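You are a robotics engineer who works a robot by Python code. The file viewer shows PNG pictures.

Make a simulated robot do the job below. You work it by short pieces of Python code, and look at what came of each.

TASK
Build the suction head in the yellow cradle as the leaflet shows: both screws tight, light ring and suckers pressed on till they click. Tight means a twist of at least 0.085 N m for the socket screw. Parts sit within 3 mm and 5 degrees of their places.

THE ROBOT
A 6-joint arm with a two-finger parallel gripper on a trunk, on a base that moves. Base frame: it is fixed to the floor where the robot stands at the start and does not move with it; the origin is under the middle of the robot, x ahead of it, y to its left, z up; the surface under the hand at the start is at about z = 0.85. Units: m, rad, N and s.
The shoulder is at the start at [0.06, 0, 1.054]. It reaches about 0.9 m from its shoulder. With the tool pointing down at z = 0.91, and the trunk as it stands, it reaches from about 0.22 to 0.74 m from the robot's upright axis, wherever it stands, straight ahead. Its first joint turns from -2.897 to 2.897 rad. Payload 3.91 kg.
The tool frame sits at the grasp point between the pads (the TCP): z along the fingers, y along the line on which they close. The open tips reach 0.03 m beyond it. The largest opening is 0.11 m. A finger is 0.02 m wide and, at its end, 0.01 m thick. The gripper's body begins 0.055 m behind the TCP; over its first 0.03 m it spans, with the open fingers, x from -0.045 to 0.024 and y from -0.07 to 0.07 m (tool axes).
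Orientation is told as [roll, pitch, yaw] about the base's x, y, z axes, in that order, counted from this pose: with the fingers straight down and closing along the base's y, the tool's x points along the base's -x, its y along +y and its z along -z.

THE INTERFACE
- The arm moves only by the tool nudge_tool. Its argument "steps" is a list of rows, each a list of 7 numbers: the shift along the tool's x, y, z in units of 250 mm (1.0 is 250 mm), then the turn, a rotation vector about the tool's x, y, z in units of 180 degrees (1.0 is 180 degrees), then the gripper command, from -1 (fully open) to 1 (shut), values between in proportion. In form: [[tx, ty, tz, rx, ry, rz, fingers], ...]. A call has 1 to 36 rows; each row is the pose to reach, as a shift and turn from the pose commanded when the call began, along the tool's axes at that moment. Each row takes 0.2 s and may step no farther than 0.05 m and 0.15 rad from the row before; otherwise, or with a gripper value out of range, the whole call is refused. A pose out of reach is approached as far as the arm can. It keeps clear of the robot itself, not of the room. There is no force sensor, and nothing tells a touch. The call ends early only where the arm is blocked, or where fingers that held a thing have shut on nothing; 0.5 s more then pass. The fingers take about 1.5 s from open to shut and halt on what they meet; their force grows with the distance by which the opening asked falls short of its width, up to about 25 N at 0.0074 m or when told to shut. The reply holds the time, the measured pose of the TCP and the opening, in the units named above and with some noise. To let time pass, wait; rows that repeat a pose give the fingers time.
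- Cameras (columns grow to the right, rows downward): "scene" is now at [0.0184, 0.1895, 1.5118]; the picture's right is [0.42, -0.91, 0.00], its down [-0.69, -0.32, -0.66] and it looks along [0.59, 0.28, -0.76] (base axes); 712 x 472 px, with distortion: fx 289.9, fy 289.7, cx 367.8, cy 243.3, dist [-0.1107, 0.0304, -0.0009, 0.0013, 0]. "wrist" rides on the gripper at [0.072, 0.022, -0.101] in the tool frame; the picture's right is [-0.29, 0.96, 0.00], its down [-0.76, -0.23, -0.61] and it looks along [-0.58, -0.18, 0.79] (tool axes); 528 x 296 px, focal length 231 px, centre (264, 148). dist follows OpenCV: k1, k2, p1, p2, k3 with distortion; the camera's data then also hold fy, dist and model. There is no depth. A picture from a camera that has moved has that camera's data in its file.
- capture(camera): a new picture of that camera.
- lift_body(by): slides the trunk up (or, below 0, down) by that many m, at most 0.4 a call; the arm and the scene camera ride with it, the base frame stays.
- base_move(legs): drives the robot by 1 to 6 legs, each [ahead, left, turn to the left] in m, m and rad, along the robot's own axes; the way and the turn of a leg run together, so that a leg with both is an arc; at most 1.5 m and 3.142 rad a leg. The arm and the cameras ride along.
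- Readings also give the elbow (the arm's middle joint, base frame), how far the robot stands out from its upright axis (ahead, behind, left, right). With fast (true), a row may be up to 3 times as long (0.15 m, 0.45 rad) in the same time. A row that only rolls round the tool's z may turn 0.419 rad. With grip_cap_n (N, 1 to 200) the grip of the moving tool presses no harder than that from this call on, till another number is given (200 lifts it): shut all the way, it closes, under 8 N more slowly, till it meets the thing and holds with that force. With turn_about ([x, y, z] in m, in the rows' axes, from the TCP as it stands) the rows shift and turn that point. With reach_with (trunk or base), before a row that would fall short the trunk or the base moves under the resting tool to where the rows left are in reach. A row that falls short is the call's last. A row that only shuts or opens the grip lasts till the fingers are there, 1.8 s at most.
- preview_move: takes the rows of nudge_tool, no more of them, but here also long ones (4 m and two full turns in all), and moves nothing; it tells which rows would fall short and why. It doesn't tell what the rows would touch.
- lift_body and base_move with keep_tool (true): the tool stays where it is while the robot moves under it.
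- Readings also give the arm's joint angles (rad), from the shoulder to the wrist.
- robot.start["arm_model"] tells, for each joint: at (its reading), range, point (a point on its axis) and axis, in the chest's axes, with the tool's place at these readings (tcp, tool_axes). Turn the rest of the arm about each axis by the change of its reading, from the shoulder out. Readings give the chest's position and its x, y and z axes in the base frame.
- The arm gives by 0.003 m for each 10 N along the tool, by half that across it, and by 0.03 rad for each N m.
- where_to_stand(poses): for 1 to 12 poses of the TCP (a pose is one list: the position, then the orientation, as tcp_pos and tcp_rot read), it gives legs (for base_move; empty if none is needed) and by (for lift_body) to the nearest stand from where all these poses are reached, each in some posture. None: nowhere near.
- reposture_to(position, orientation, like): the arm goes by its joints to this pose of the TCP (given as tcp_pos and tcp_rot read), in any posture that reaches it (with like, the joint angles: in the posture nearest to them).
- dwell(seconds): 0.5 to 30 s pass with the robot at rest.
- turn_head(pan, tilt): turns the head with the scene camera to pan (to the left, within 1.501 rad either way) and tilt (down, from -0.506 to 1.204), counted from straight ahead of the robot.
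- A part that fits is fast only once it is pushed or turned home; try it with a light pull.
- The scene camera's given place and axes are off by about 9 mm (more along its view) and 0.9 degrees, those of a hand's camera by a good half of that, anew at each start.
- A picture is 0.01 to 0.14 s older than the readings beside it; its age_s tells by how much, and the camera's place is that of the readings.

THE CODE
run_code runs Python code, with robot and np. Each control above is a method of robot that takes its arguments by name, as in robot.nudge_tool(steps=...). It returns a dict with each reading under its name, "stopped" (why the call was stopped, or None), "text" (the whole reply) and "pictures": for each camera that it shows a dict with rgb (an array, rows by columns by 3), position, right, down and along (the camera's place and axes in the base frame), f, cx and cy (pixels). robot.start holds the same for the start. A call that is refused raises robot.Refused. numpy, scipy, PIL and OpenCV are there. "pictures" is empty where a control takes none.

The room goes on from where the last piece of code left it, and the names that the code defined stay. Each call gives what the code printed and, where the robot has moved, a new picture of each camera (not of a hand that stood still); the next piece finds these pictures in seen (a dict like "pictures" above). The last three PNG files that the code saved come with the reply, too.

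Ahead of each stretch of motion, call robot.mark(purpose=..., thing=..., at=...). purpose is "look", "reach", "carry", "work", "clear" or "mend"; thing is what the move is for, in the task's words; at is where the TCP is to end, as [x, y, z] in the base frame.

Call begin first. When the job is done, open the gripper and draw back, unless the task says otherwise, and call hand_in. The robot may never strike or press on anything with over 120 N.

Request:
begin()

```text
The code runs in /workdir/runs/start0.
t: 0.0
tcp_pos: [0.3319, -0.1206, 1.181]
tcp_rot: [-0.001, 0.001, 0.0]
opening: 0.1099
joint angles: [0.421, -0.021, 0.0, 1.597, 0.0, 1.566, -0.421]
elbow: [0.026, 0.0147, 1.4162]
trunk travel left (down, up): [-0.494, 0.096]
robot x, y, heading: [0.0008, -0.0018, -0.002]
stands out: [0.383, 0.296, 0.296, 0.296]
chest position: [-0.0005, -0.0007, 1.0531]
chest axes: [[1.0, 0.0, -0.0001], [0.0, 1.0, -0.0003], [0.0001, 0.0003, 1.0]]
head pan, tilt: [0.433, 0.855]
at 0 s; pictures: scene, wrist
```

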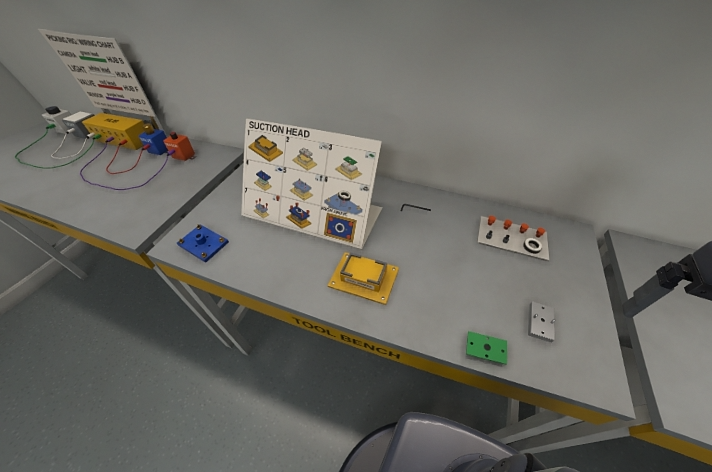

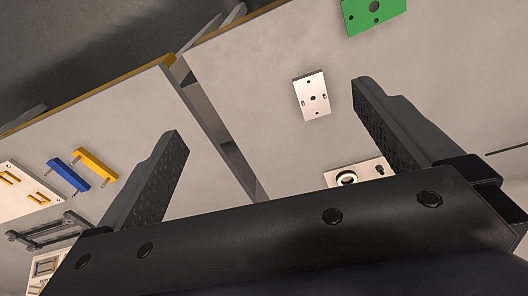

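```python
from PIL import Image
import cv2, json
s=robot.start
print({k:(v if k not in('pictures',) else None) for k,v in s.items()})
for c,p in s['pictures'].items(): print(c,{k:v for k,v in p.items() if k!='rgb'})
def crop(p,box,sc=4,name='c.png'):
    im=Image.fromarray(np.asarray(p['rgb'] if isinstance(p,dict) else p).astype(np.uint8)).crop(box)
    im=im.resize((im.width*sc,im.height*sc),Image.LANCZOS); im.save(name)
crop(s['pictures']['scene'],(230,110,400,260),7,'a.png')
crop(s['pictures']['scene'],(380,180,600,380),5,'b.png')
```

```text
{'stopped': None, 'text': 't: 0.0\ntcp_pos: [0.3319, -0.1206, 1.181]\ntcp_rot: [-0.001, 0.001, 0.0]\nopening: 0.1099\njoint angles: [0.421, -0.021, 0.0, 1.597, 0.0, 1.566, -0.421]\nelbow: [0.026, 0.0147, 1.4162]\ntrunk travel left (down, up): [-0.494, 0.096]\nrobot x, y, heading: [0.0008, -0.0018, -0.002]\nstands out: [0.383, 0.296, 0.296, 0.296]\nchest position: [-0.0005, -0.0007, 1.0531]\nchest axes: [[1.0, 0.0, -0.0001], [0.0, 1.0, -0.0003], [0.0001, 0.0003, 1.0]]\nhead pan, tilt: [0.433, 0.855]', 't': 0.0, 'tcp_pos': [0.3319, -0.1206, 1.181], 'tcp_rot': [-0.001, 0.001, 0.0], 'opening': 0.1099, 'joint angles': [0.421, -0.021, 0.0, 1.597, 0.0, 1.566, -0.421], 'elbow': [0.026, 0.0147, 1.4162], 'trunk travel left (down, up)': [-0.494, 0.096], 'robot x, y, heading': [0.0008, -0.0018, -0.002], 'stands out': [0.383, 0.296, 0.296, 0.296], 'chest position': [-0.0005, -0.0007, 1.0531], 'chest axes': [[1.0, 0.0, -0.0001], [0.0, 1.0, -0.0003], [0.0001, 0.0003, 1.0]], 'head pan, tilt': [0.433, 0.855], 'pictures': None, 'arm_model': {'at': [0.42028, -0.02182, 0.0, 1.59715, -0.00017, 1.56626, -0.42028], 'range': [[-2.86234, 2.86234], [-1.46608, 2.05949], [0.0, 0.0], [0.03491, 2.6529], [-2.86234, 2.86234], [-2.00713, 2.00713], [-3.00197, 3.00197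]], 'point': [[0.0599, -0.0003, -0.1655], [0.0599, -0.0003, 0.0002], [0.0577, 0.0006, 0.1093], [0.0253, 0.015, 0.3634], [0.1233, -0.0288, 0.3329], [0.3319, -0.122, 0.3319], [0.3319, -0.122, 0.2619]], 'axis': [[0.0001, 0.0003, -1.0], [0.4081, 0.913, 0.0003], [0.0, 0.0, 0.0], [0.4081, 0.913, 0.0003], [0.9129, -0.4081, -0.0046], [0.4081, 0.913, 0.0002], [0.0, 0.0002, -1.0]], 'slides': [False, False, False, False, False, False, False], 'tcp': [0.3319, -0.122, 0.1269], 'tool_axes': [[-1.0, 0.0001, 0.0], [0.0001, 1.0, 0.0002], [0.0, 0.0002, -1.0]]}}
scene {'position': array([0.0184, 0.1895, 1.5118]), 'right': array([ 4.198e-01, -9.076e-01,  2.000e-04]), 'down': array([-0.6854, -0.3172, -0.6554]), 'along': array([ 0.5949,  0.275 , -0.7553]), 'f': 289.9, 'cx': 367.8, 'cy': 243.3, 'fy': 289.7, 'dist': array([-0.1107,  0.0304, -0.0009,  0.0013,  0.    ]), 'model': 'radial', 'age_s': 0.055}
wrist {'position': array([ 0.2592, -0.0987,  1.2814]), 'right': array([ 0.2919,  0.9564, -0.0018]), 'down': array([ 0.7595, -0.2307,  0.6083]), 'along': array([ 0.5814, -0.1789, -0.7937]), 'f': 231.1, 'cx': 264.0, 'cy': 148.0, 'age_s': 0.036}
at 0 s; pictures: a.png, b.png
```

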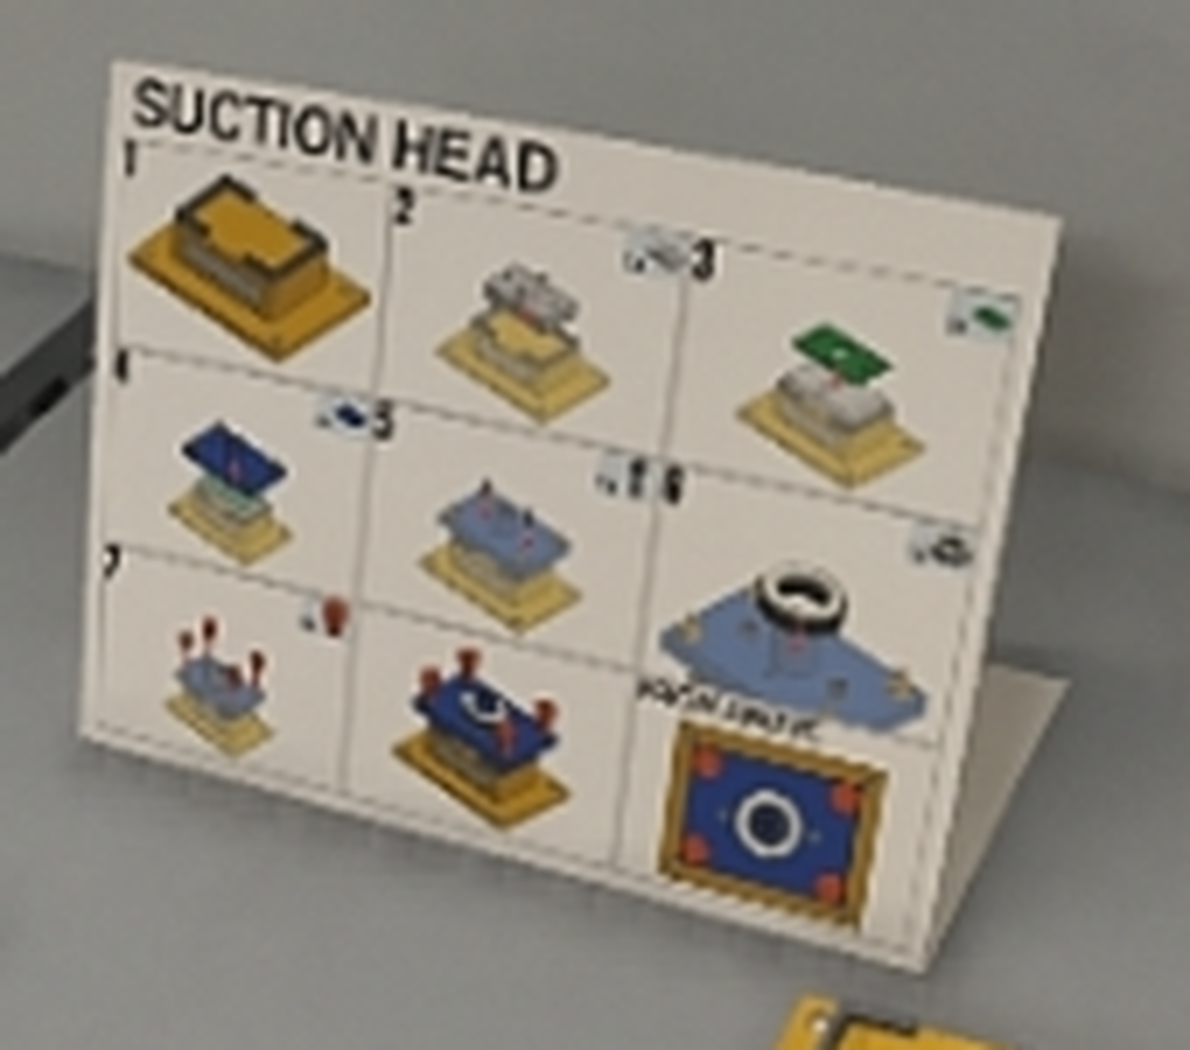

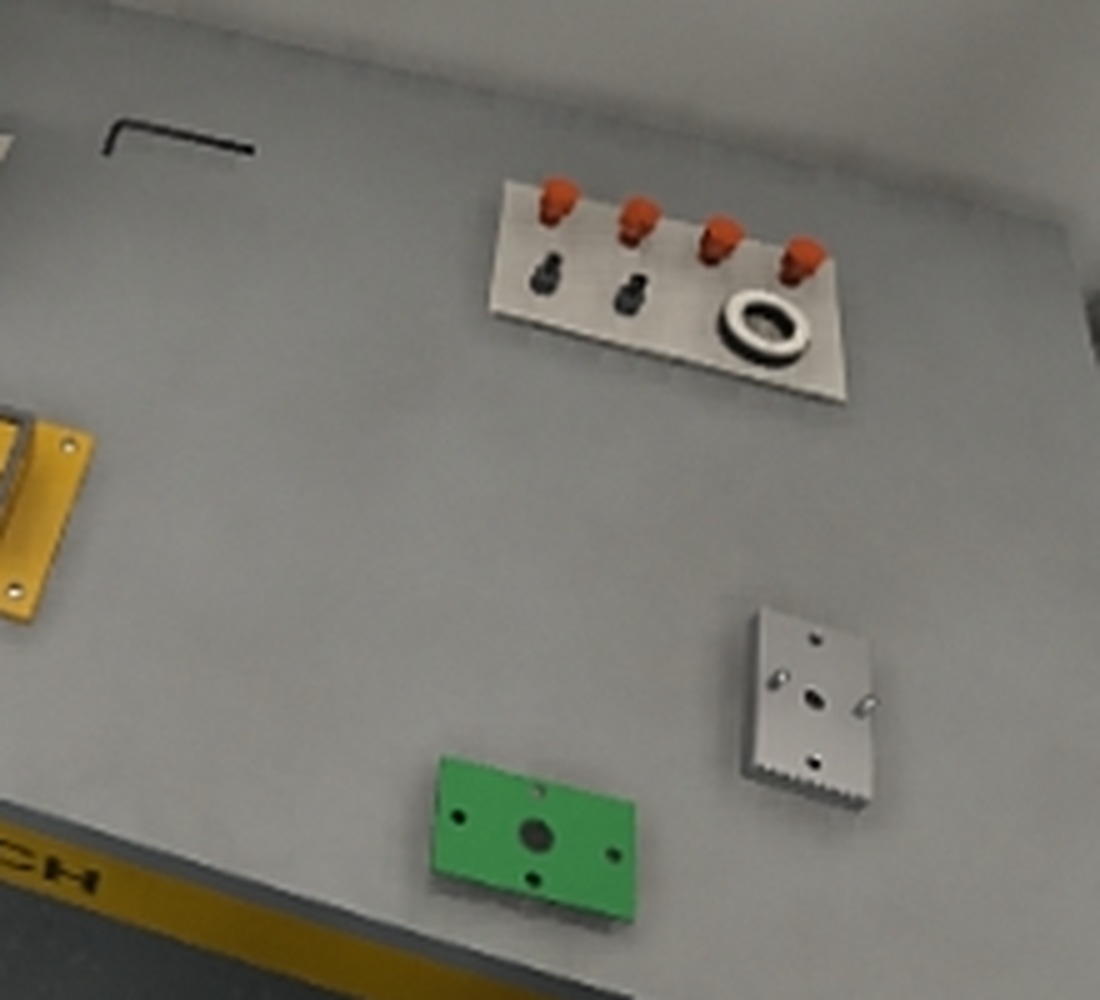

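```python
from scipy.spatial.transform import Rotation as Rot
def K(p): return np.array([[p['f'],0,p['cx']],[0,p.get('fy',p['f']),p['cy']],[0,0,1.]])
def ray(p,u,v):
    if 'dist' in p and p['dist'] is not None:
        x,y=cv2.undistortPointsIter(np.array([[[u,v]]],float),K(p),np.array(p['dist'],float),None,None,(3,50,1e-9))[0,0]
    else: x,y=(u-p['cx'])/p['f'],(v-p['cy'])/p['f']
    d=x*np.array(p['right'])+y*np.array(p['down'])+np.array(p['along']); return d/np.linalg.norm(d)
def onz(p,u,v,z):
    d=ray(p,u,v); o=np.array(p['position']); return o+d*(z-o[2])/d[2]
def proj(p,X):
    X=np.atleast_2d(np.array(X,float))-p['position']
    c=np.stack([X@p['right'],X@p['down'],X@p['along']],1)
    d=np.array(p['dist'],float) if 'dist' in p and p['dist'] is not None else np.zeros(5)
    return cv2.projectPoints(c,np.zeros(3),np.zeros(3),K(p),d)[0][:,0]
def avg(cam,n=8):
    ps=[robot.capture(camera=cam)['pictures'][cam] for i in range(n)]
    p=dict(ps[-1]); p['rgb']=np.mean([q['rgb'].astype(float) for q in ps],0)
    for k in('position','right','down','along'): p[k]=np.mean([q[k] for q in ps],0)
    return p
r=robot.capture(camera='scene'); print(r['text'])
S0=avg('scene',10); W0=avg('wrist',10)
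print(robot.capture(camera='scene')['text'])
np.set_printoptions(precision=4,suppress=True)
for n,(u,v,z) in dict(cradle=(364,277,.855),blue=(203,243,.86),green=(487,347,.855),grey=(542,320,.865),key=(415,207,.85),ring=(533,245,.865),s1=(489,235,.86),s2=(506,239,.86),leafL=(241,215,.85),leafR=(362,248,.85),leafback=(383,207,.85),edgeL=(148,255,.85),edgeR=(633,419,.85),backR=(594,224,.85)).items(): print(n,onz(S0,u,v,z))
crop(S0,(230,110,400,260),7,'a.png')
crop(S0,(160,200,420,320),5,'b.png')
crop(W0,(260,0,460,200),5,'c.png')
```

```text
taken
taken
cradle [0.4208 0.3869 0.855 ]
blue [0.3185 0.8898 0.86  ]
green [0.3604 0.0399 0.855 ]
grey [ 0.4798 -0.0749  0.865 ]
key [0.7558 0.3533 0.85  ]
ring [ 0.732  -0.0333  0.865 ]
s1 [0.7208 0.0992 0.86  ]
s2 [0.7267 0.047  0.86  ]
leafL [0.4742 0.8736 0.85  ]
leafR [0.5155 0.4384 0.85  ]
leafback [0.7096 0.4522 0.85  ]
edgeL [0.2086 1.0297 0.85  ]
edgeR [ 0.3273 -0.2834  0.85  ]
backR [ 0.9432 -0.2352  0.85  ]
at 0 s; pictures: a.png, b.png, c.png
```

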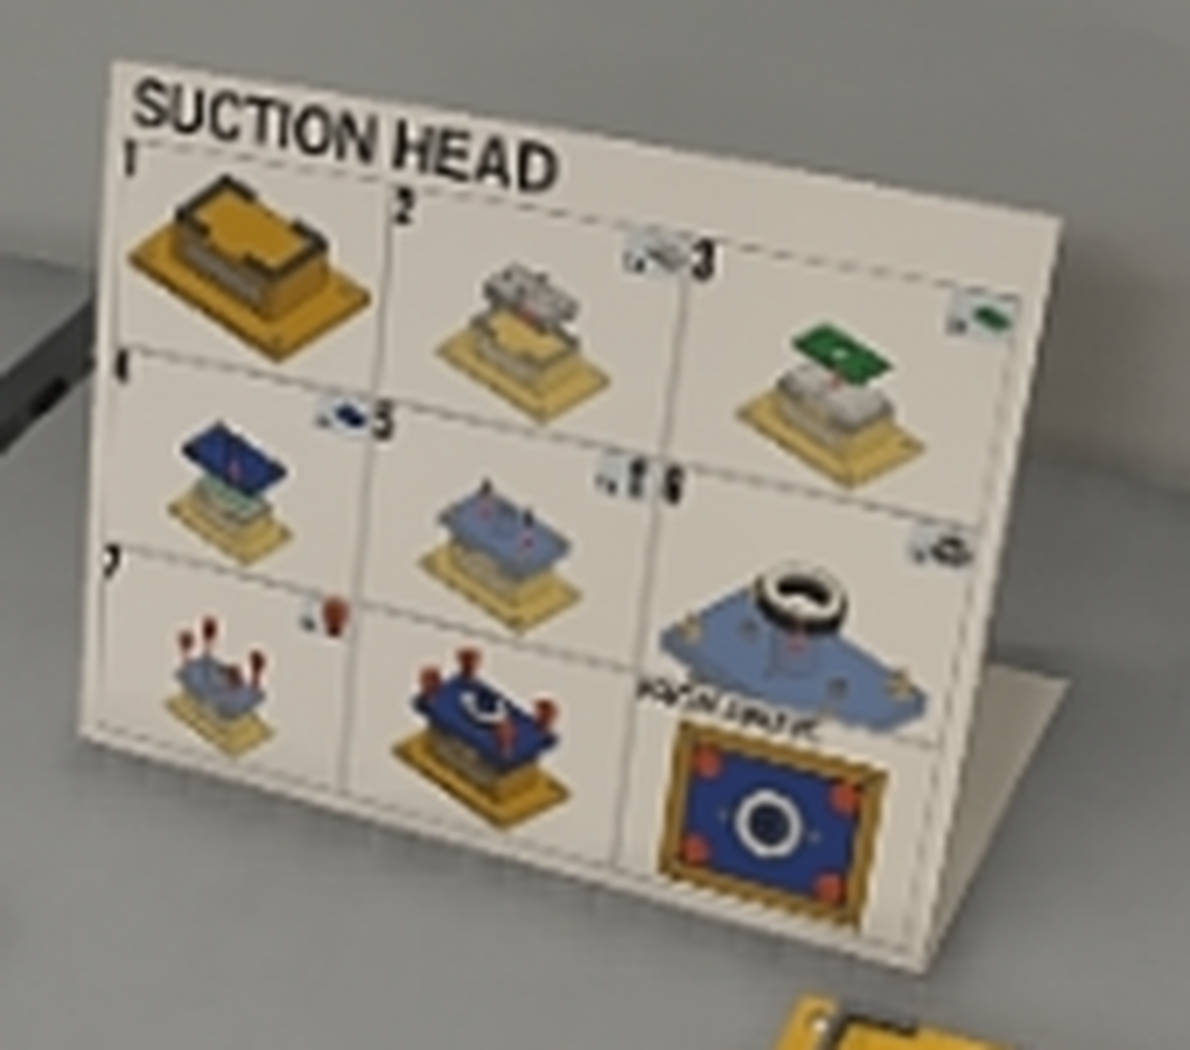

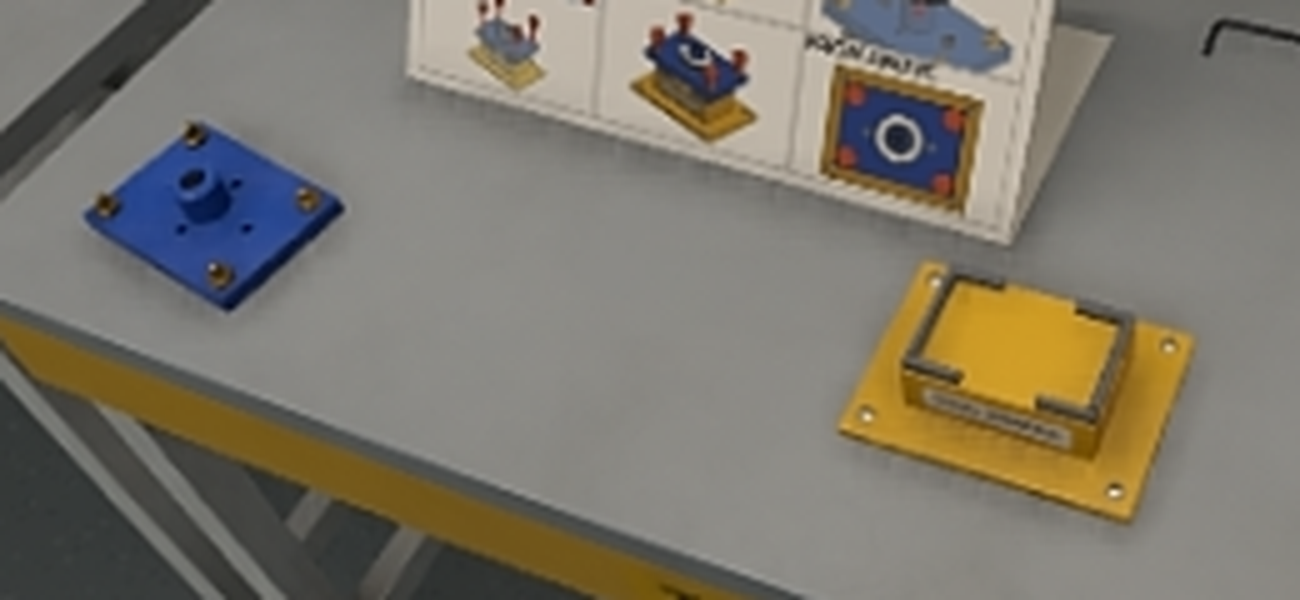

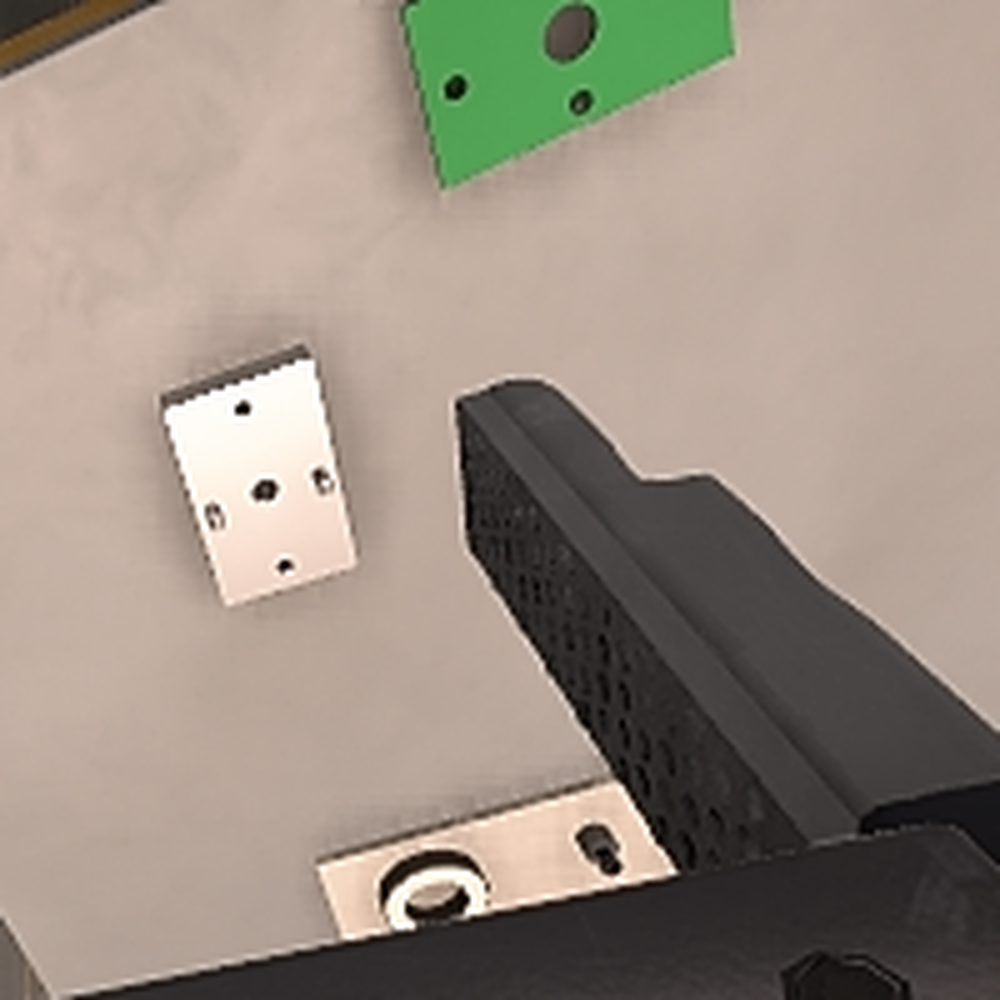

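```python
r=robot.capture(camera='wrist'); print(r.keys())
for i in range(4):
    p=robot.capture(camera='wrist')['pictures']['wrist']; print(p['position'],p['right'],p['along'],p['age_s'], (p['rgb']-W0['rgb']).std())
for P in ([[0.79,-0.07,0.90,0,0,0],[0.42,0.387,0.95,0,0,0],[0.756,0.353,0.88,0,0,0]],[[0.32,0.89,0.88,0,0,0.7],[0.42,0.387,0.95,0,0,0]],[[0.79,-0.07,0.90,0,0,0],[0.32,0.89,0.88,0,0,0.7]]):
    print(robot.where_to_stand(poses=P)['text'])
crop(W0,(0,0,528,296),3,'a.png')
# top-down rectification
def rect(p,x0,x1,y0,y1,z,res=0.0005,name=None):
    xs=np.arange(x1,x0,-res); ys=np.arange(y1,y0,-res)
    X,Y=np.meshgrid(xs,ys,indexing='ij')
    uv=proj(p,np.stack([X.ravel(),Y.ravel(),np.full(X.size,z)],1)).reshape(X.shape+(2,)).astype(np.float32)
    im=cv2.remap(p['rgb'].astype(np.float32),uv[...,0],uv[...,1],cv2.INTER_CUBIC)
    im=np.clip(im,0,255).astype(np.uint8)
    if name: Image.fromarray(im).save(name)
    return im
rect(S0,0.1,0.95,-0.3,1.05,0.855,0.001,'b.png')
```

```text
dict_keys(['stopped', 'text', 'taken', 'pictures'])
[ 0.2592 -0.0987  1.2814] [ 0.2919  0.9564 -0.0018] [ 0.5814 -0.1789 -0.7937] 0.036 0.9136000159009391
[ 0.2592 -0.0987  1.2814] [ 0.2919  0.9564 -0.0018] [ 0.5814 -0.1789 -0.7937] 0.036 2.009813350543321
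[ 0.2592 -0.0987  1.2814] [ 0.2919  0.9564 -0.0018] [ 0.5814 -0.1789 -0.7937] 0.036 5.703503883947303
[ 0.2592 -0.0987  1.2814] [ 0.2919  0.9564 -0.0018] [ 0.5814 -0.1789 -0.7937] 0.036 0.8658416682444064
legs: [[0.15, 0.075, 0.0]]
by: -0.2
legs: [[0.0, 0.45, 0.0]]
by: 0.0
legs: None
by: None
at 0 s; pictures: scene, wrist, a.png, b.png
```

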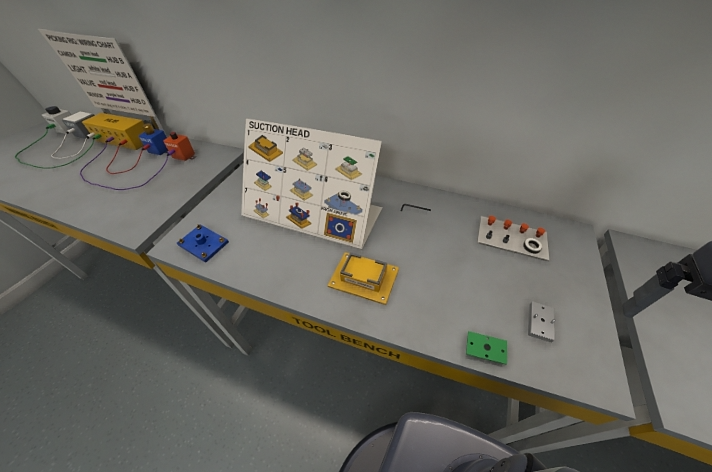

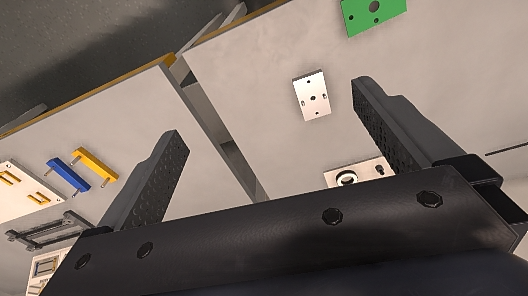

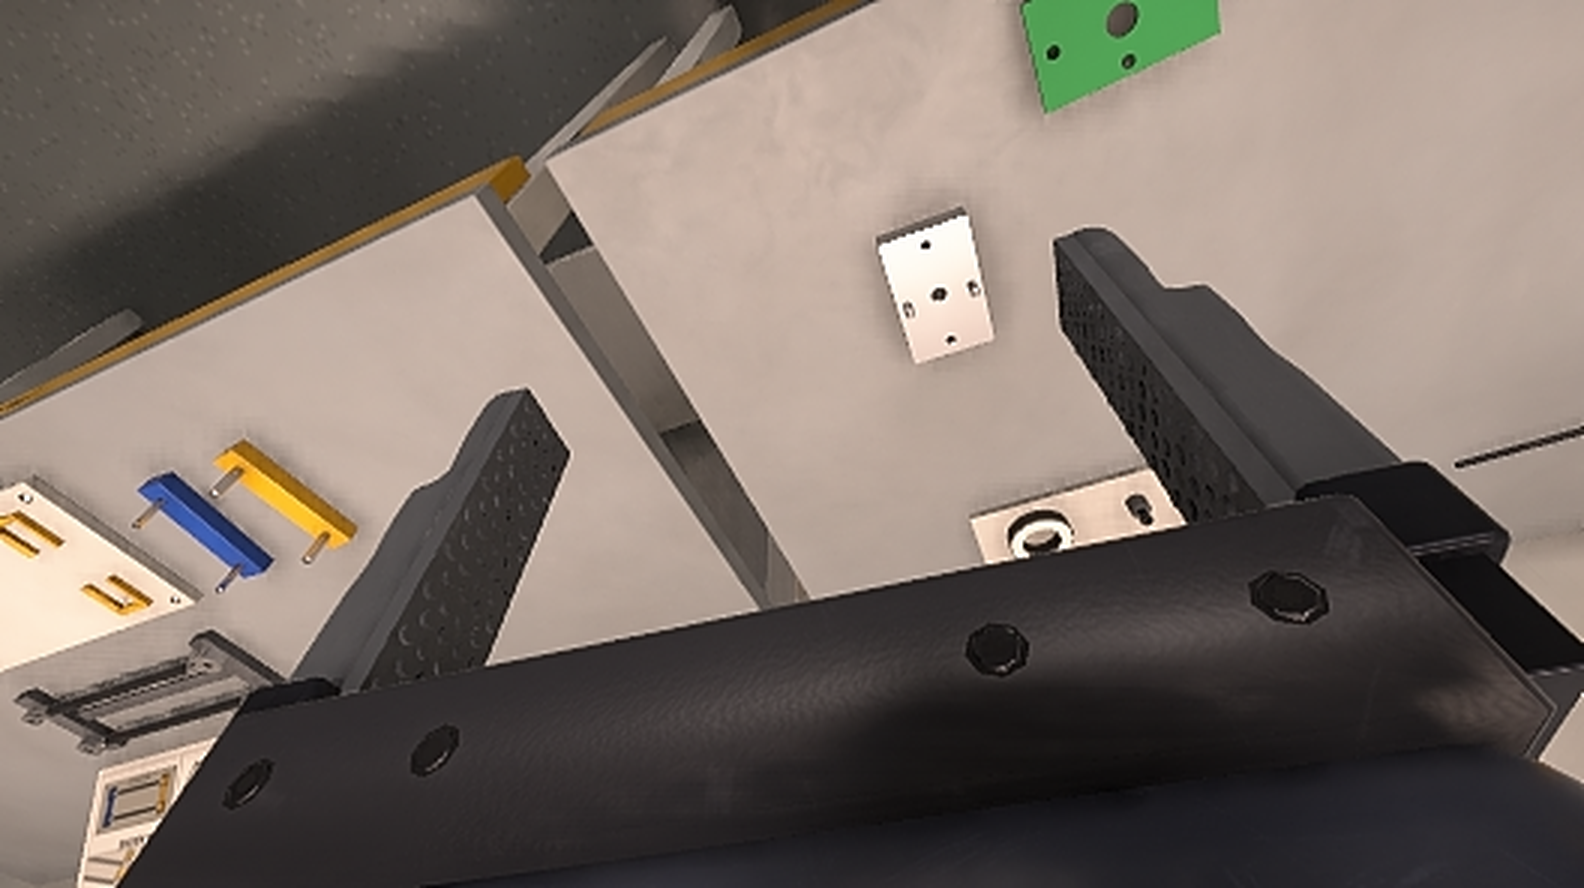

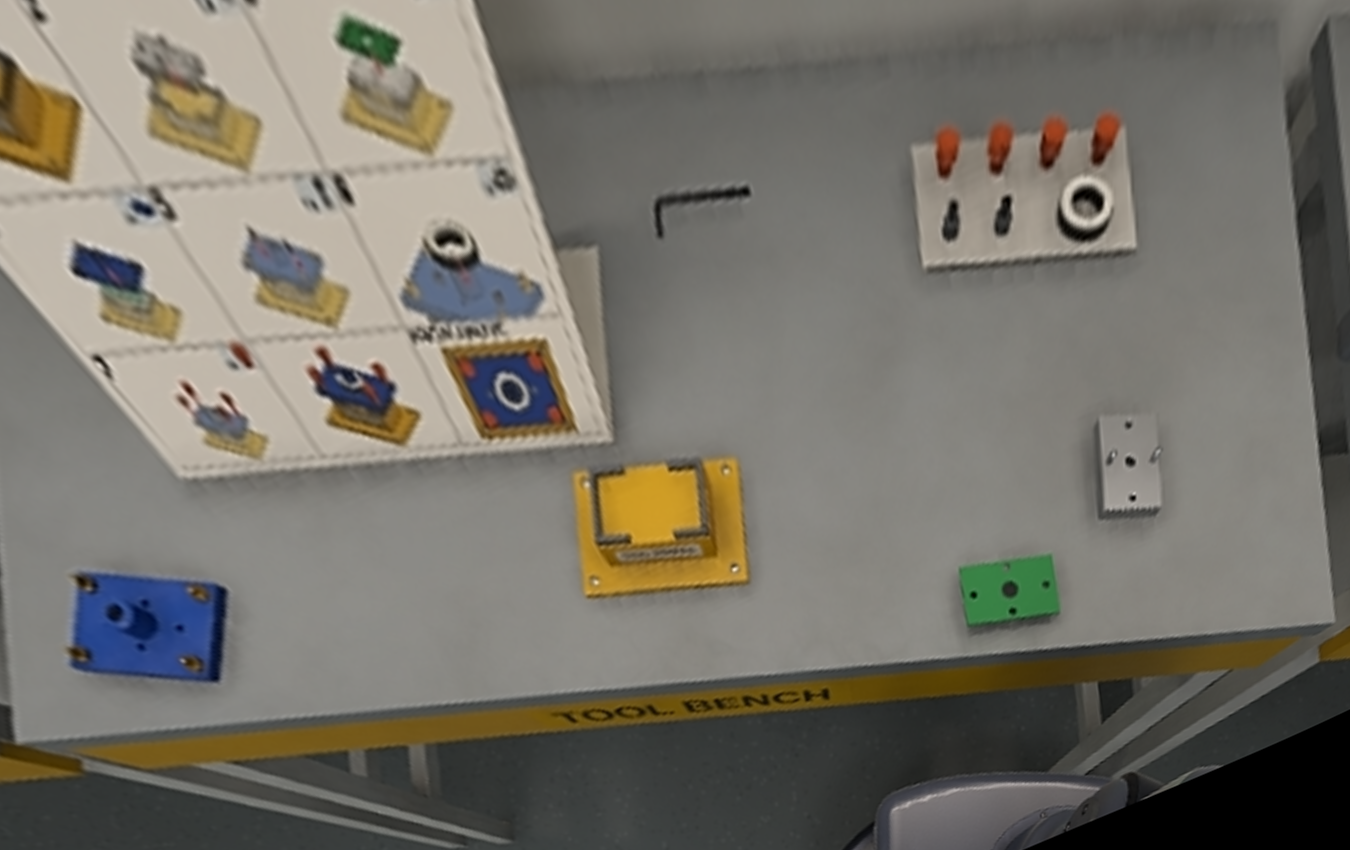

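```python
R0=np.diag([-1.,1,-1])
def Rof(rpy): return Rot.from_euler('xyz',rpy).as_matrix()@R0
def rpyof(R): return Rot.from_matrix(R@R0).as_euler('xyz')
def camR(p): return np.stack([p['right'],p['down'],p['along']],1)
Rt=Rof(s['tcp_rot'])
print(Rt.T@(W0['position']-s['tcp_pos'])); print((Rt.T@camR(W0)).T)
tips=np.array([[.01,-.055,.03],[-.01,-.055,.03],[.01,.055,.03],[-.01,.055,.03]])
print(proj(W0,tips@Rt.T+s['tcp_pos']))
from PIL import ImageDraw
def zoom(p,box,sc=8,name='a.png',pts=None,grid=10,gam=1.0,lines=None):
    a=np.clip(p['rgb'],0,255)/255.; a=(a**gam*255).astype(np.uint8)
    im=Image.fromarray(a).crop(box); im=im.resize((im.width*sc,im.height*sc),Image.BICUBIC)
    d=ImageDraw.Draw(im); f=lambda u,v:((u-box[0]+.5)*sc,(v-box[1]+.5)*sc)
    if grid:
        for u in range(-(-box[0]//grid)*grid,box[2],grid):
            x,_=f(u,0); d.line([x,0,x,8],fill='cyan'); d.text((x+2,8),str(u),fill='cyan')
            for v in range(-(-box[1]//grid)*grid,box[3],grid):
                x,y=f(u,v); d.ellipse([x-1,y-1,x+1,y+1],fill='cyan')
        for v in range(-(-box[1]//grid)*grid,box[3],grid):
            _,y=f(0,v); d.line([0,y,8,y],fill='cyan'); d.text((10,y-5),str(v),fill='cyan')
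    if pts is not None:
        for u,v in pts:
            x,y=f(u,v); d.line([x-4,y,x+4,y],fill='red'); d.line([x,y-4,x,y+4],fill='red')
    if lines is not None:
        for L in lines: d.line([f(u,v) for u,v in L],fill='magenta')
    if name: im.save(name)
    return im
zoom(W0,(140,110,220,180),12,'a.png',proj(W0,tips@Rt.T+s['tcp_pos']),gam=.7)
zoom(W0,(280,60,390,130),12,'b.png',proj(W0,tips@Rt.T+s['tcp_pos']),gam=.7)
zoom(S0,(455,290,565,375),12,'c.png')
```

```text
[ 0.0728  0.0218 -0.1003]
[[-0.2919  0.9564  0.0006]
 [-0.7589 -0.2313 -0.6088]
 [-0.5822 -0.1781  0.7933]]
[[181.2022 127.0371]
 [195.1973 149.7347]
 [350.4659  80.1098]
 [352.8157 109.6098]]
at 0 s; pictures: a.png, b.png, c.png
```

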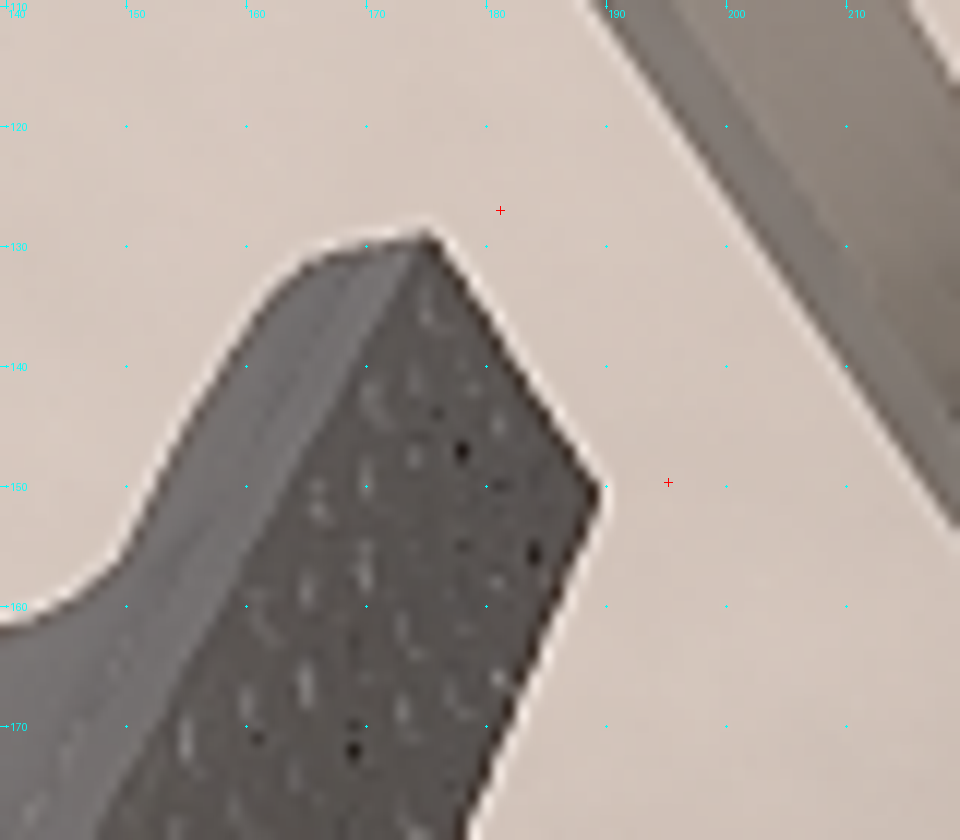

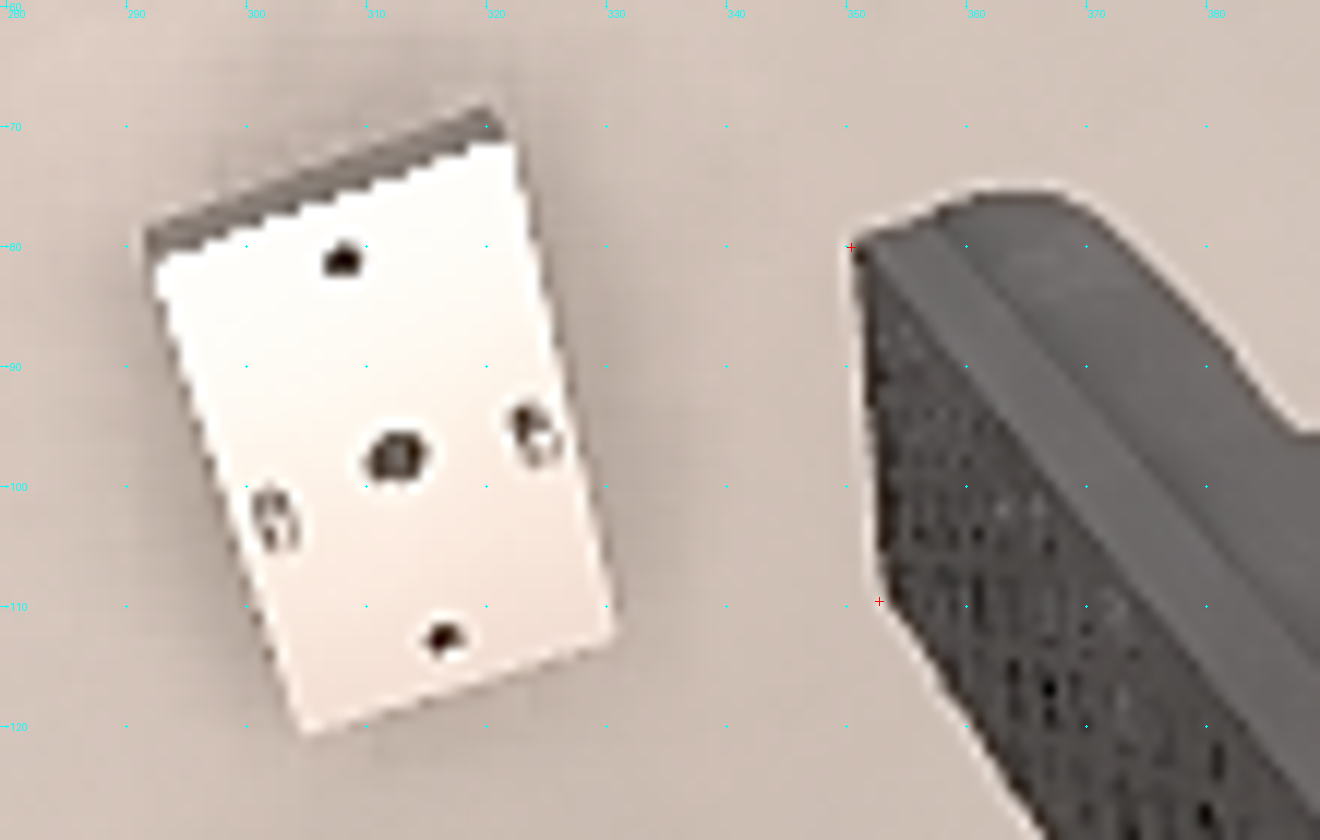

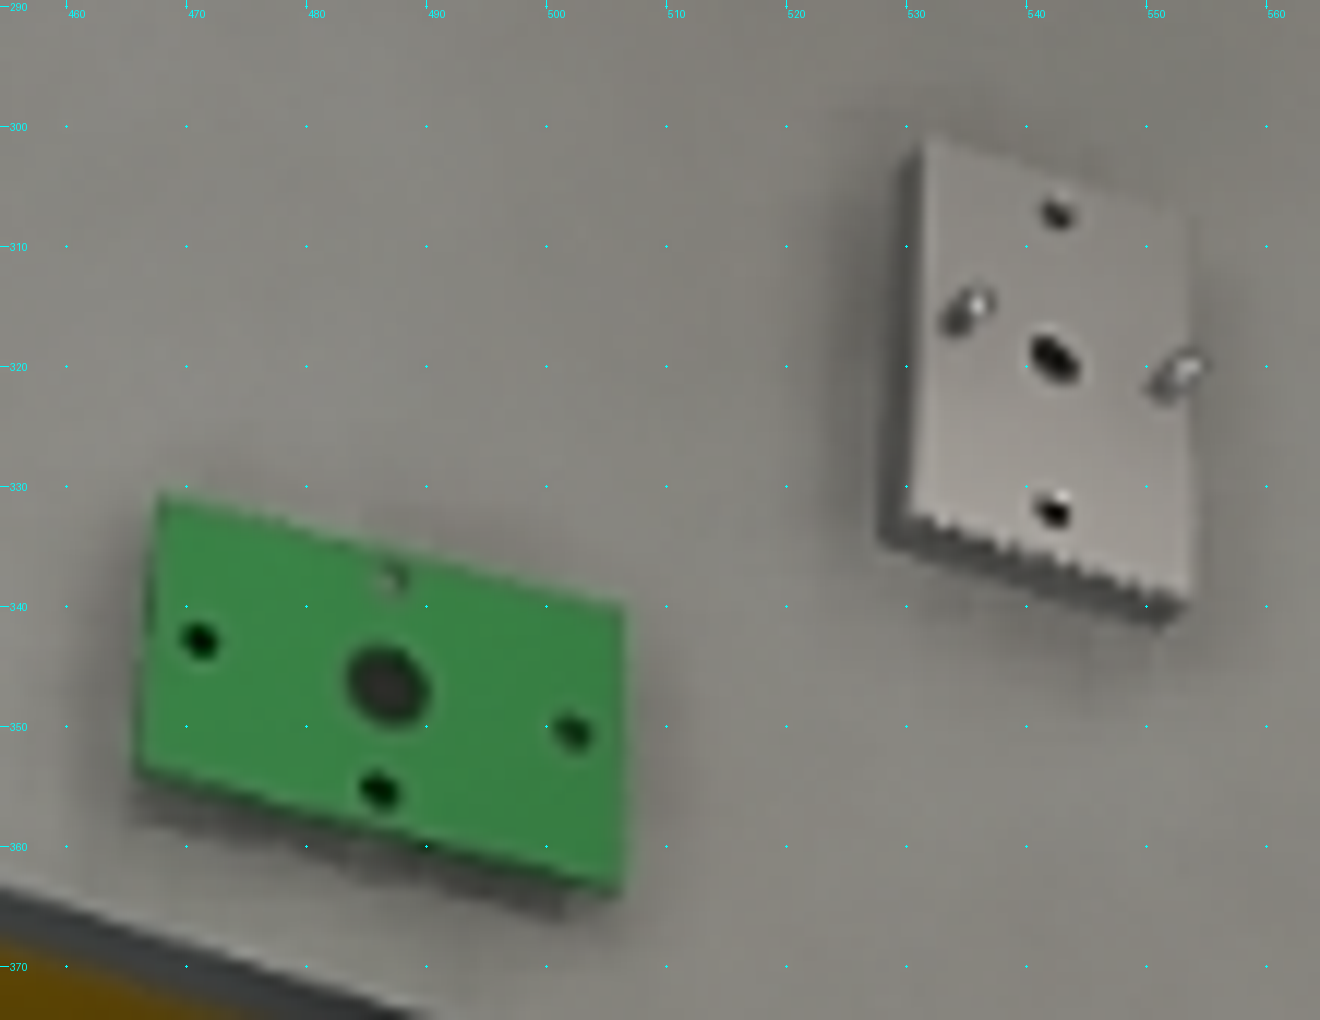

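```python
from scipy.spatial.transform import Slerp
from scipy.optimize import least_squares
print(onz(W0,312.5,97.5,.865),onz(S0,542.3,319.4,.865),onz(W0,308,81,.865),onz(W0,316.4,112.6,.865))
C={'p':np.array(s['tcp_pos']),'R':Rof([0,0,0]),'g':-1.}
LOG=[]
def gof(o): return float(np.clip(1-o/0.055,-1,1))
def rows_of(poses):
    out=[]
    for p,R,g in poses:
        out.append(list(C['R'].T@(np.array(p)-C['p'])/.25)+list(Rot.from_matrix(C['R'].T@R).as_rotvec()/np.pi)+[float(g)])
    return [[float(x) for x in r] for r in out]
def send(poses,quiet=False,**kw):
    r=robot.nudge_tool(steps=rows_of(poses),**kw)
    C['p'],C['R'],C['g']=np.array(poses[-1][0],float),poses[-1][1],poses[-1][2]
    LOG.append(dict(cmd=dict(C),r={k:v for k,v in r.items() if k!='pictures'},cam={k:v for k,v in r['pictures'].get('wrist',{}).items() if k!='rgb'}))
    if not quiet or r['stopped']: print('t',r['t'],'cmd',C['p'],rpyof(C['R']),'meas',r['tcp_pos'],r['tcp_rot'],'open',r['opening'],'stopped',r['stopped'])
    if r['stopped']: print(r['text'])
    return r
def path(wps,v=0.04,w=0.12,ease=2.0,blend=0.03):
    # wps: list of (pos, R or yaw or None, opening-cmd or None); smooth timed path
    P=[C['p']];Rs=[C['R']];G=[C['g']]
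    for p,R,g in wps:
        P.append(np.array(p,float) if p is not None else P[-1]); Rs.append(Rs[-1] if R is None else (Rof([0,0,R]) if np.isscalar(R) else R)); G.append(G[-1] if g is None else g)
    L=[max(np.linalg.norm(P[i+1]-P[i])/v,Rot.from_matrix(Rs[i].T@Rs[i+1]).magnitude()/w,1e-3) for i in range(len(P)-1)]
    T=np.r_[0,np.cumsum(L)]; sl=Slerp(T,Rot.from_matrix(np.array(Rs))); P=np.array(P)
    n=max(1,int(np.ceil(T[-1]+ease*min(1,T[-1]))))
    sp=np.array([min(1,(i+1)/(ease+1),(n-i)/(ease+1)) for i in range(n)]); ts=np.cumsum(sp)/sp.sum()*T[-1]; ts[-1]=T[-1]
    out=[]
    for t in ts:
        h=min(blend/v,t,T[-1]-t); tt=np.linspace(t-h,t+h,15)
        p=np.array([np.interp(tt,T,P[:,k]).mean() for k in range(3)])
        out.append((p,sl(min(t,T[-1])).as_matrix(),float(np.interp(t,T,G))))
    return out
def go(wps,v=0.04,w=0.12,ease=2.0,blend=0.03,**kw):
    return send(path(wps,v,w,ease,blend),**kw)
V={}
def snap(name,n=4):
    p=avg('wrist',n); p['cmd']=dict(C); p['r']=LOG[-1]['r'] if LOG else {k:v for k,v in s.items() if k!='pictures'}; V[name]=p; return p
snap('w0')
robot.mark(purpose='reach',thing='grey base block',at=[0.48,-0.075,0.885])
r=go([([0.478,-0.075,1.0],0.05,gof(0.09))])
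print(r['text']); snap('g1')
```

```text
[ 0.4733 -0.0663  0.865 ] [ 0.4818 -0.0755  0.865 ] [ 0.438  -0.0686  0.865 ] [ 0.5085 -0.0643  0.865 ]
t 2.7 cmd [ 0.478 -0.075  1.   ] [0.   0.   0.05] meas [0.4786, -0.0766, 0.9997] [0.005, -0.001, 0.049] open 0.0901 stopped None
t: 2.7
tcp_pos: [0.4786, -0.0766, 0.9997]
tcp_rot: [0.005, -0.001, 0.049]
opening: 0.0901
joint angles: [0.182, 0.487, 0.0, 1.578, 0.003, 1.079, -0.23]
elbow: [0.2015, -0.0243, 1.3893]
joints allow a turn about the tool's z of: [3.142, -2.793]
trunk travel left (down, up): [-0.494, 0.096]
robot x, y, heading: [0.0008, -0.0018, -0.002]
stands out: [0.527, 0.296, 0.296, 0.296]
chest position: [-0.0, -0.0007, 1.0531]
chest axes: [[1.0, 0.0, -0.0006], [0.0, 1.0, -0.0003], [0.0006, 0.0003, 1.0]]
head pan, tilt: [0.433, 0.855]
at 3 s; pictures: scene, wrist
```

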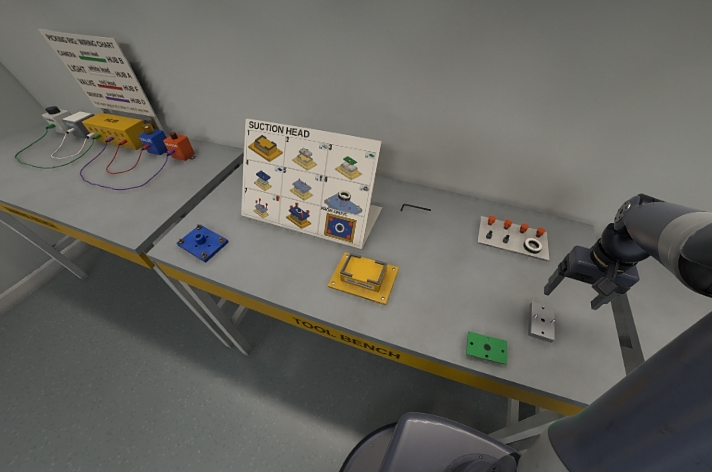

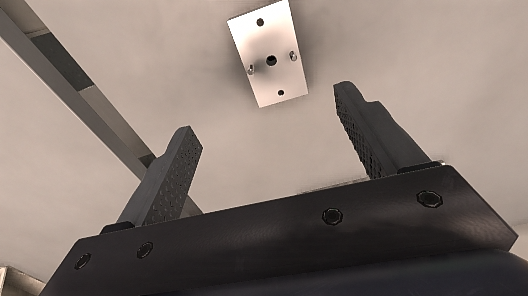

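```python
from scipy import ndimage as ndi
def gray(p): return p['rgb']@np.array([.3,.55,.15])
def blob(p,u,v,r,dark=True,img=None):
    g=gray(p) if img is None else img
    for it in range(3):
        ys,xs=np.mgrid[-r:r+.01:.25,-r:r+.01:.25]; a=ndi.map_coordinates(g,[ys+v,xs+u],order=1,mode='nearest')
        if not dark: a=-a
        rr=np.hypot(xs,ys); bg=np.median(a[(rr>r*.8)&(rr<=r)]); lo=np.percentile(a[rr<r*.6],10)
        m=(a<(bg*.6+lo*.4))&(rr<=r); m=ndi.binary_fill_holes(m); lb,n=ndi.label(m); k=1+np.argmax(ndi.sum(m,lb,range(1,n+1))); m=lb==k
        u+=xs[m].mean(); v+=ys[m].mean()
    return np.array([u,v])
def tri(obs):
    A=np.zeros((3,3));b=np.zeros(3)
    for p,uv in obs:
        d=ray(p,*uv);M=np.eye(3)-np.outer(d,d);A+=M;b+=M@p['position']
    X=np.linalg.solve(A,b); return X,[np.round(proj(p,X)[0]-uv,2) for p,uv in obs]
OBS=[]
for n,a,b,r0,r1 in [('gA',(308,81),(260,22),4,7),('gC',(312.5,97.5),(271,61),5,9),('gB',(316.4,112.6),(281,92),4,6)]:
    a=blob(V['w0'],*a,r0);b=blob(V['g1'],*b,r1); OBS+=[('w0',n,a),('g1',n,b)]
    print(n,a,b,tri([(V['w0'],a),(V['g1'],b)]))
p=V['g1'];Rt=Rof(p['r']['tcp_rot'])
print(Rt.T@(p['position']-p['r']['tcp_pos'])); print((Rt.T@camR(p)).T)
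zoom(p,(215,0,375,125),8,'a.png',gam=.7)
zoom(p,(160,110,240,180),12,'b.png',gam=.7)
```

```text
gA [308.1113  81.2538] [259.7947  21.875 ] (array([ 0.44  , -0.0691,  0.8627]), [array([-0.38,  0.31]), array([ 0.76, -0.67])])
gC [312.5477  97.6626] [270.8596  60.2716] (array([ 0.4756, -0.067 ,  0.8625]), [array([-0.41,  0.4 ]), array([ 0.8, -0.8])])
gB [316.5624 112.6959] [280.5053  92.2136] (array([ 0.5113, -0.0646,  0.8622]), [array([-0.32,  0.42]), array([ 0.61, -0.79])])
[ 0.0716  0.0225 -0.1005]
[[-0.2911  0.9567  0.002 ]
 [-0.761  -0.2303 -0.6065]
 [-0.5798 -0.178   0.7951]]
at 3 s; pictures: a.png, b.png
```

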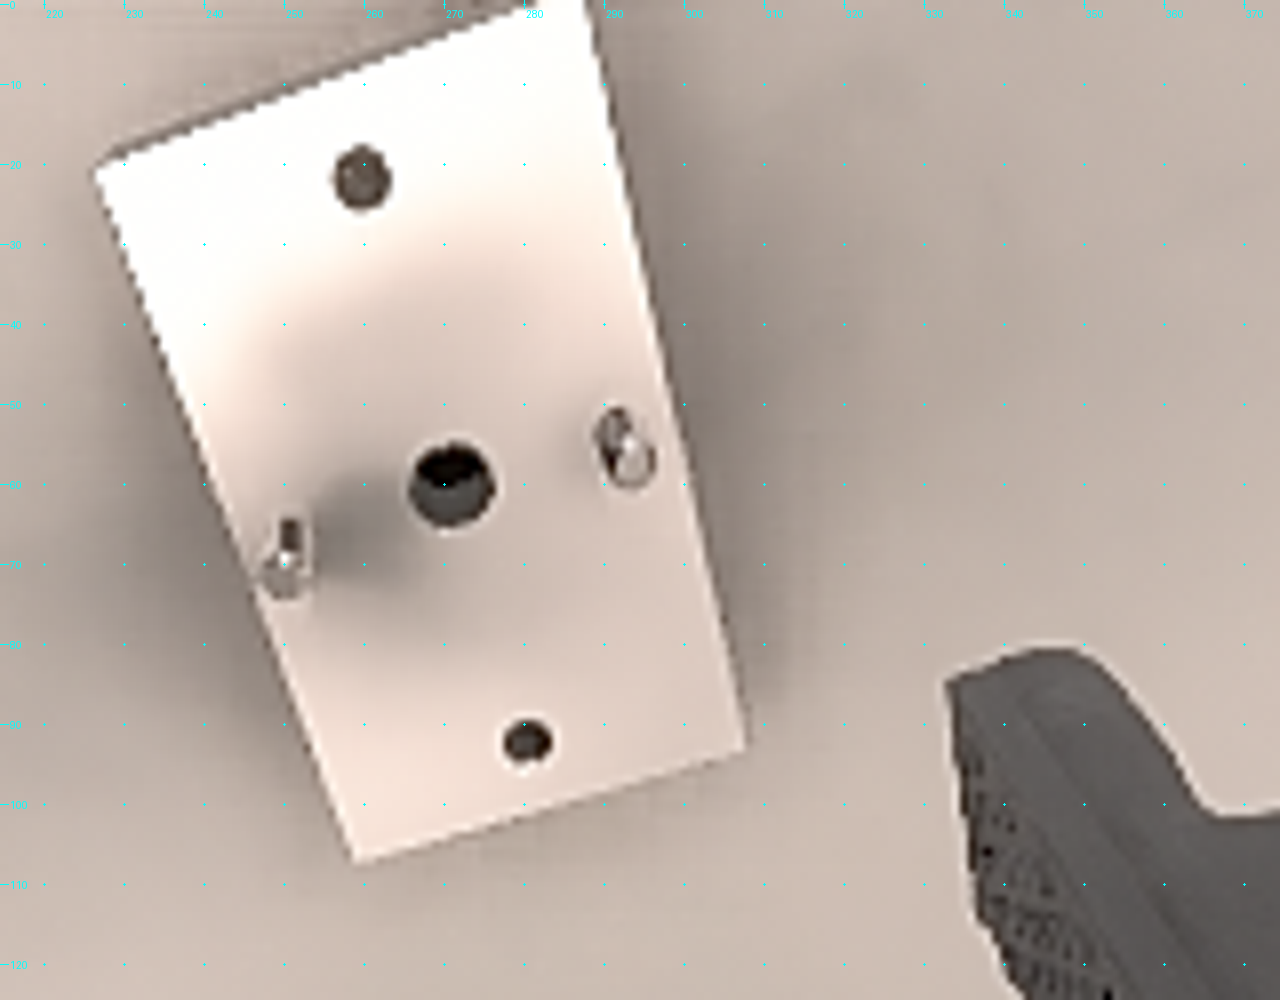

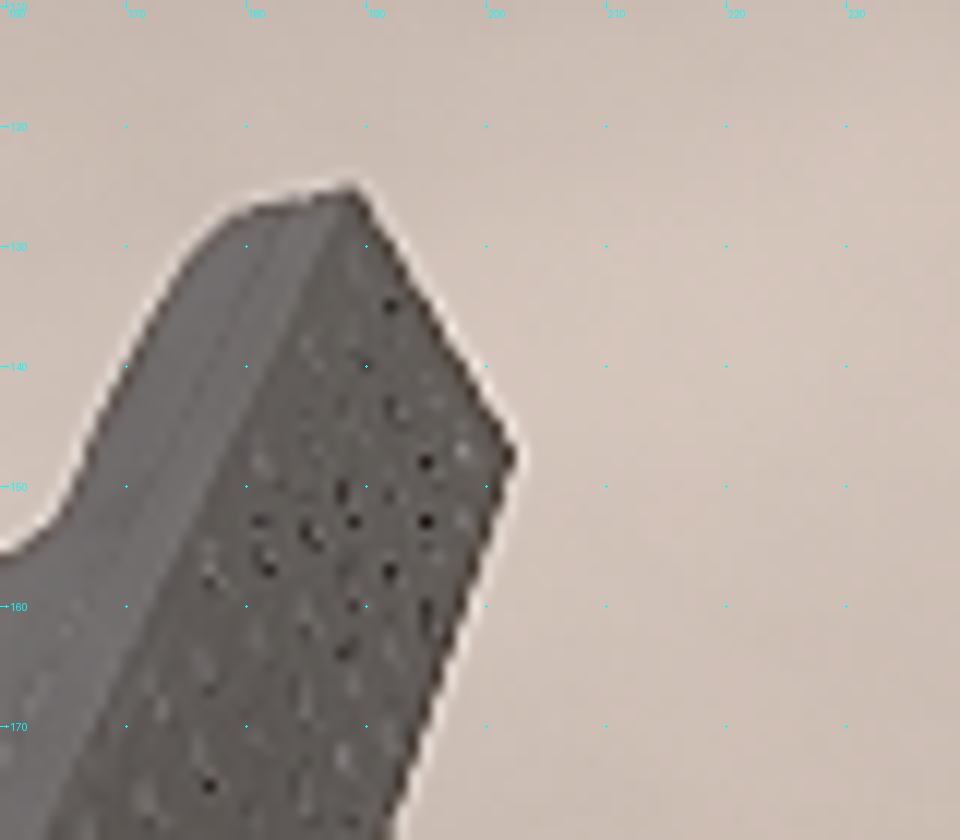

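```python
r=go([([0.478,-0.069,0.925],0.063,gof(0.078))]); p=snap('g2')
zoom(p,(170,0,370,165),7,'a.png',gam=.7)
```

```text
t 4.1 cmd [ 0.478 -0.069  0.925] [0.    0.    0.063] meas [0.4795, -0.0686, 0.9255] [-0.004, 0.002, 0.064] open 0.0771 stopped None
at 4 s; pictures: scene, wrist, a.png
```

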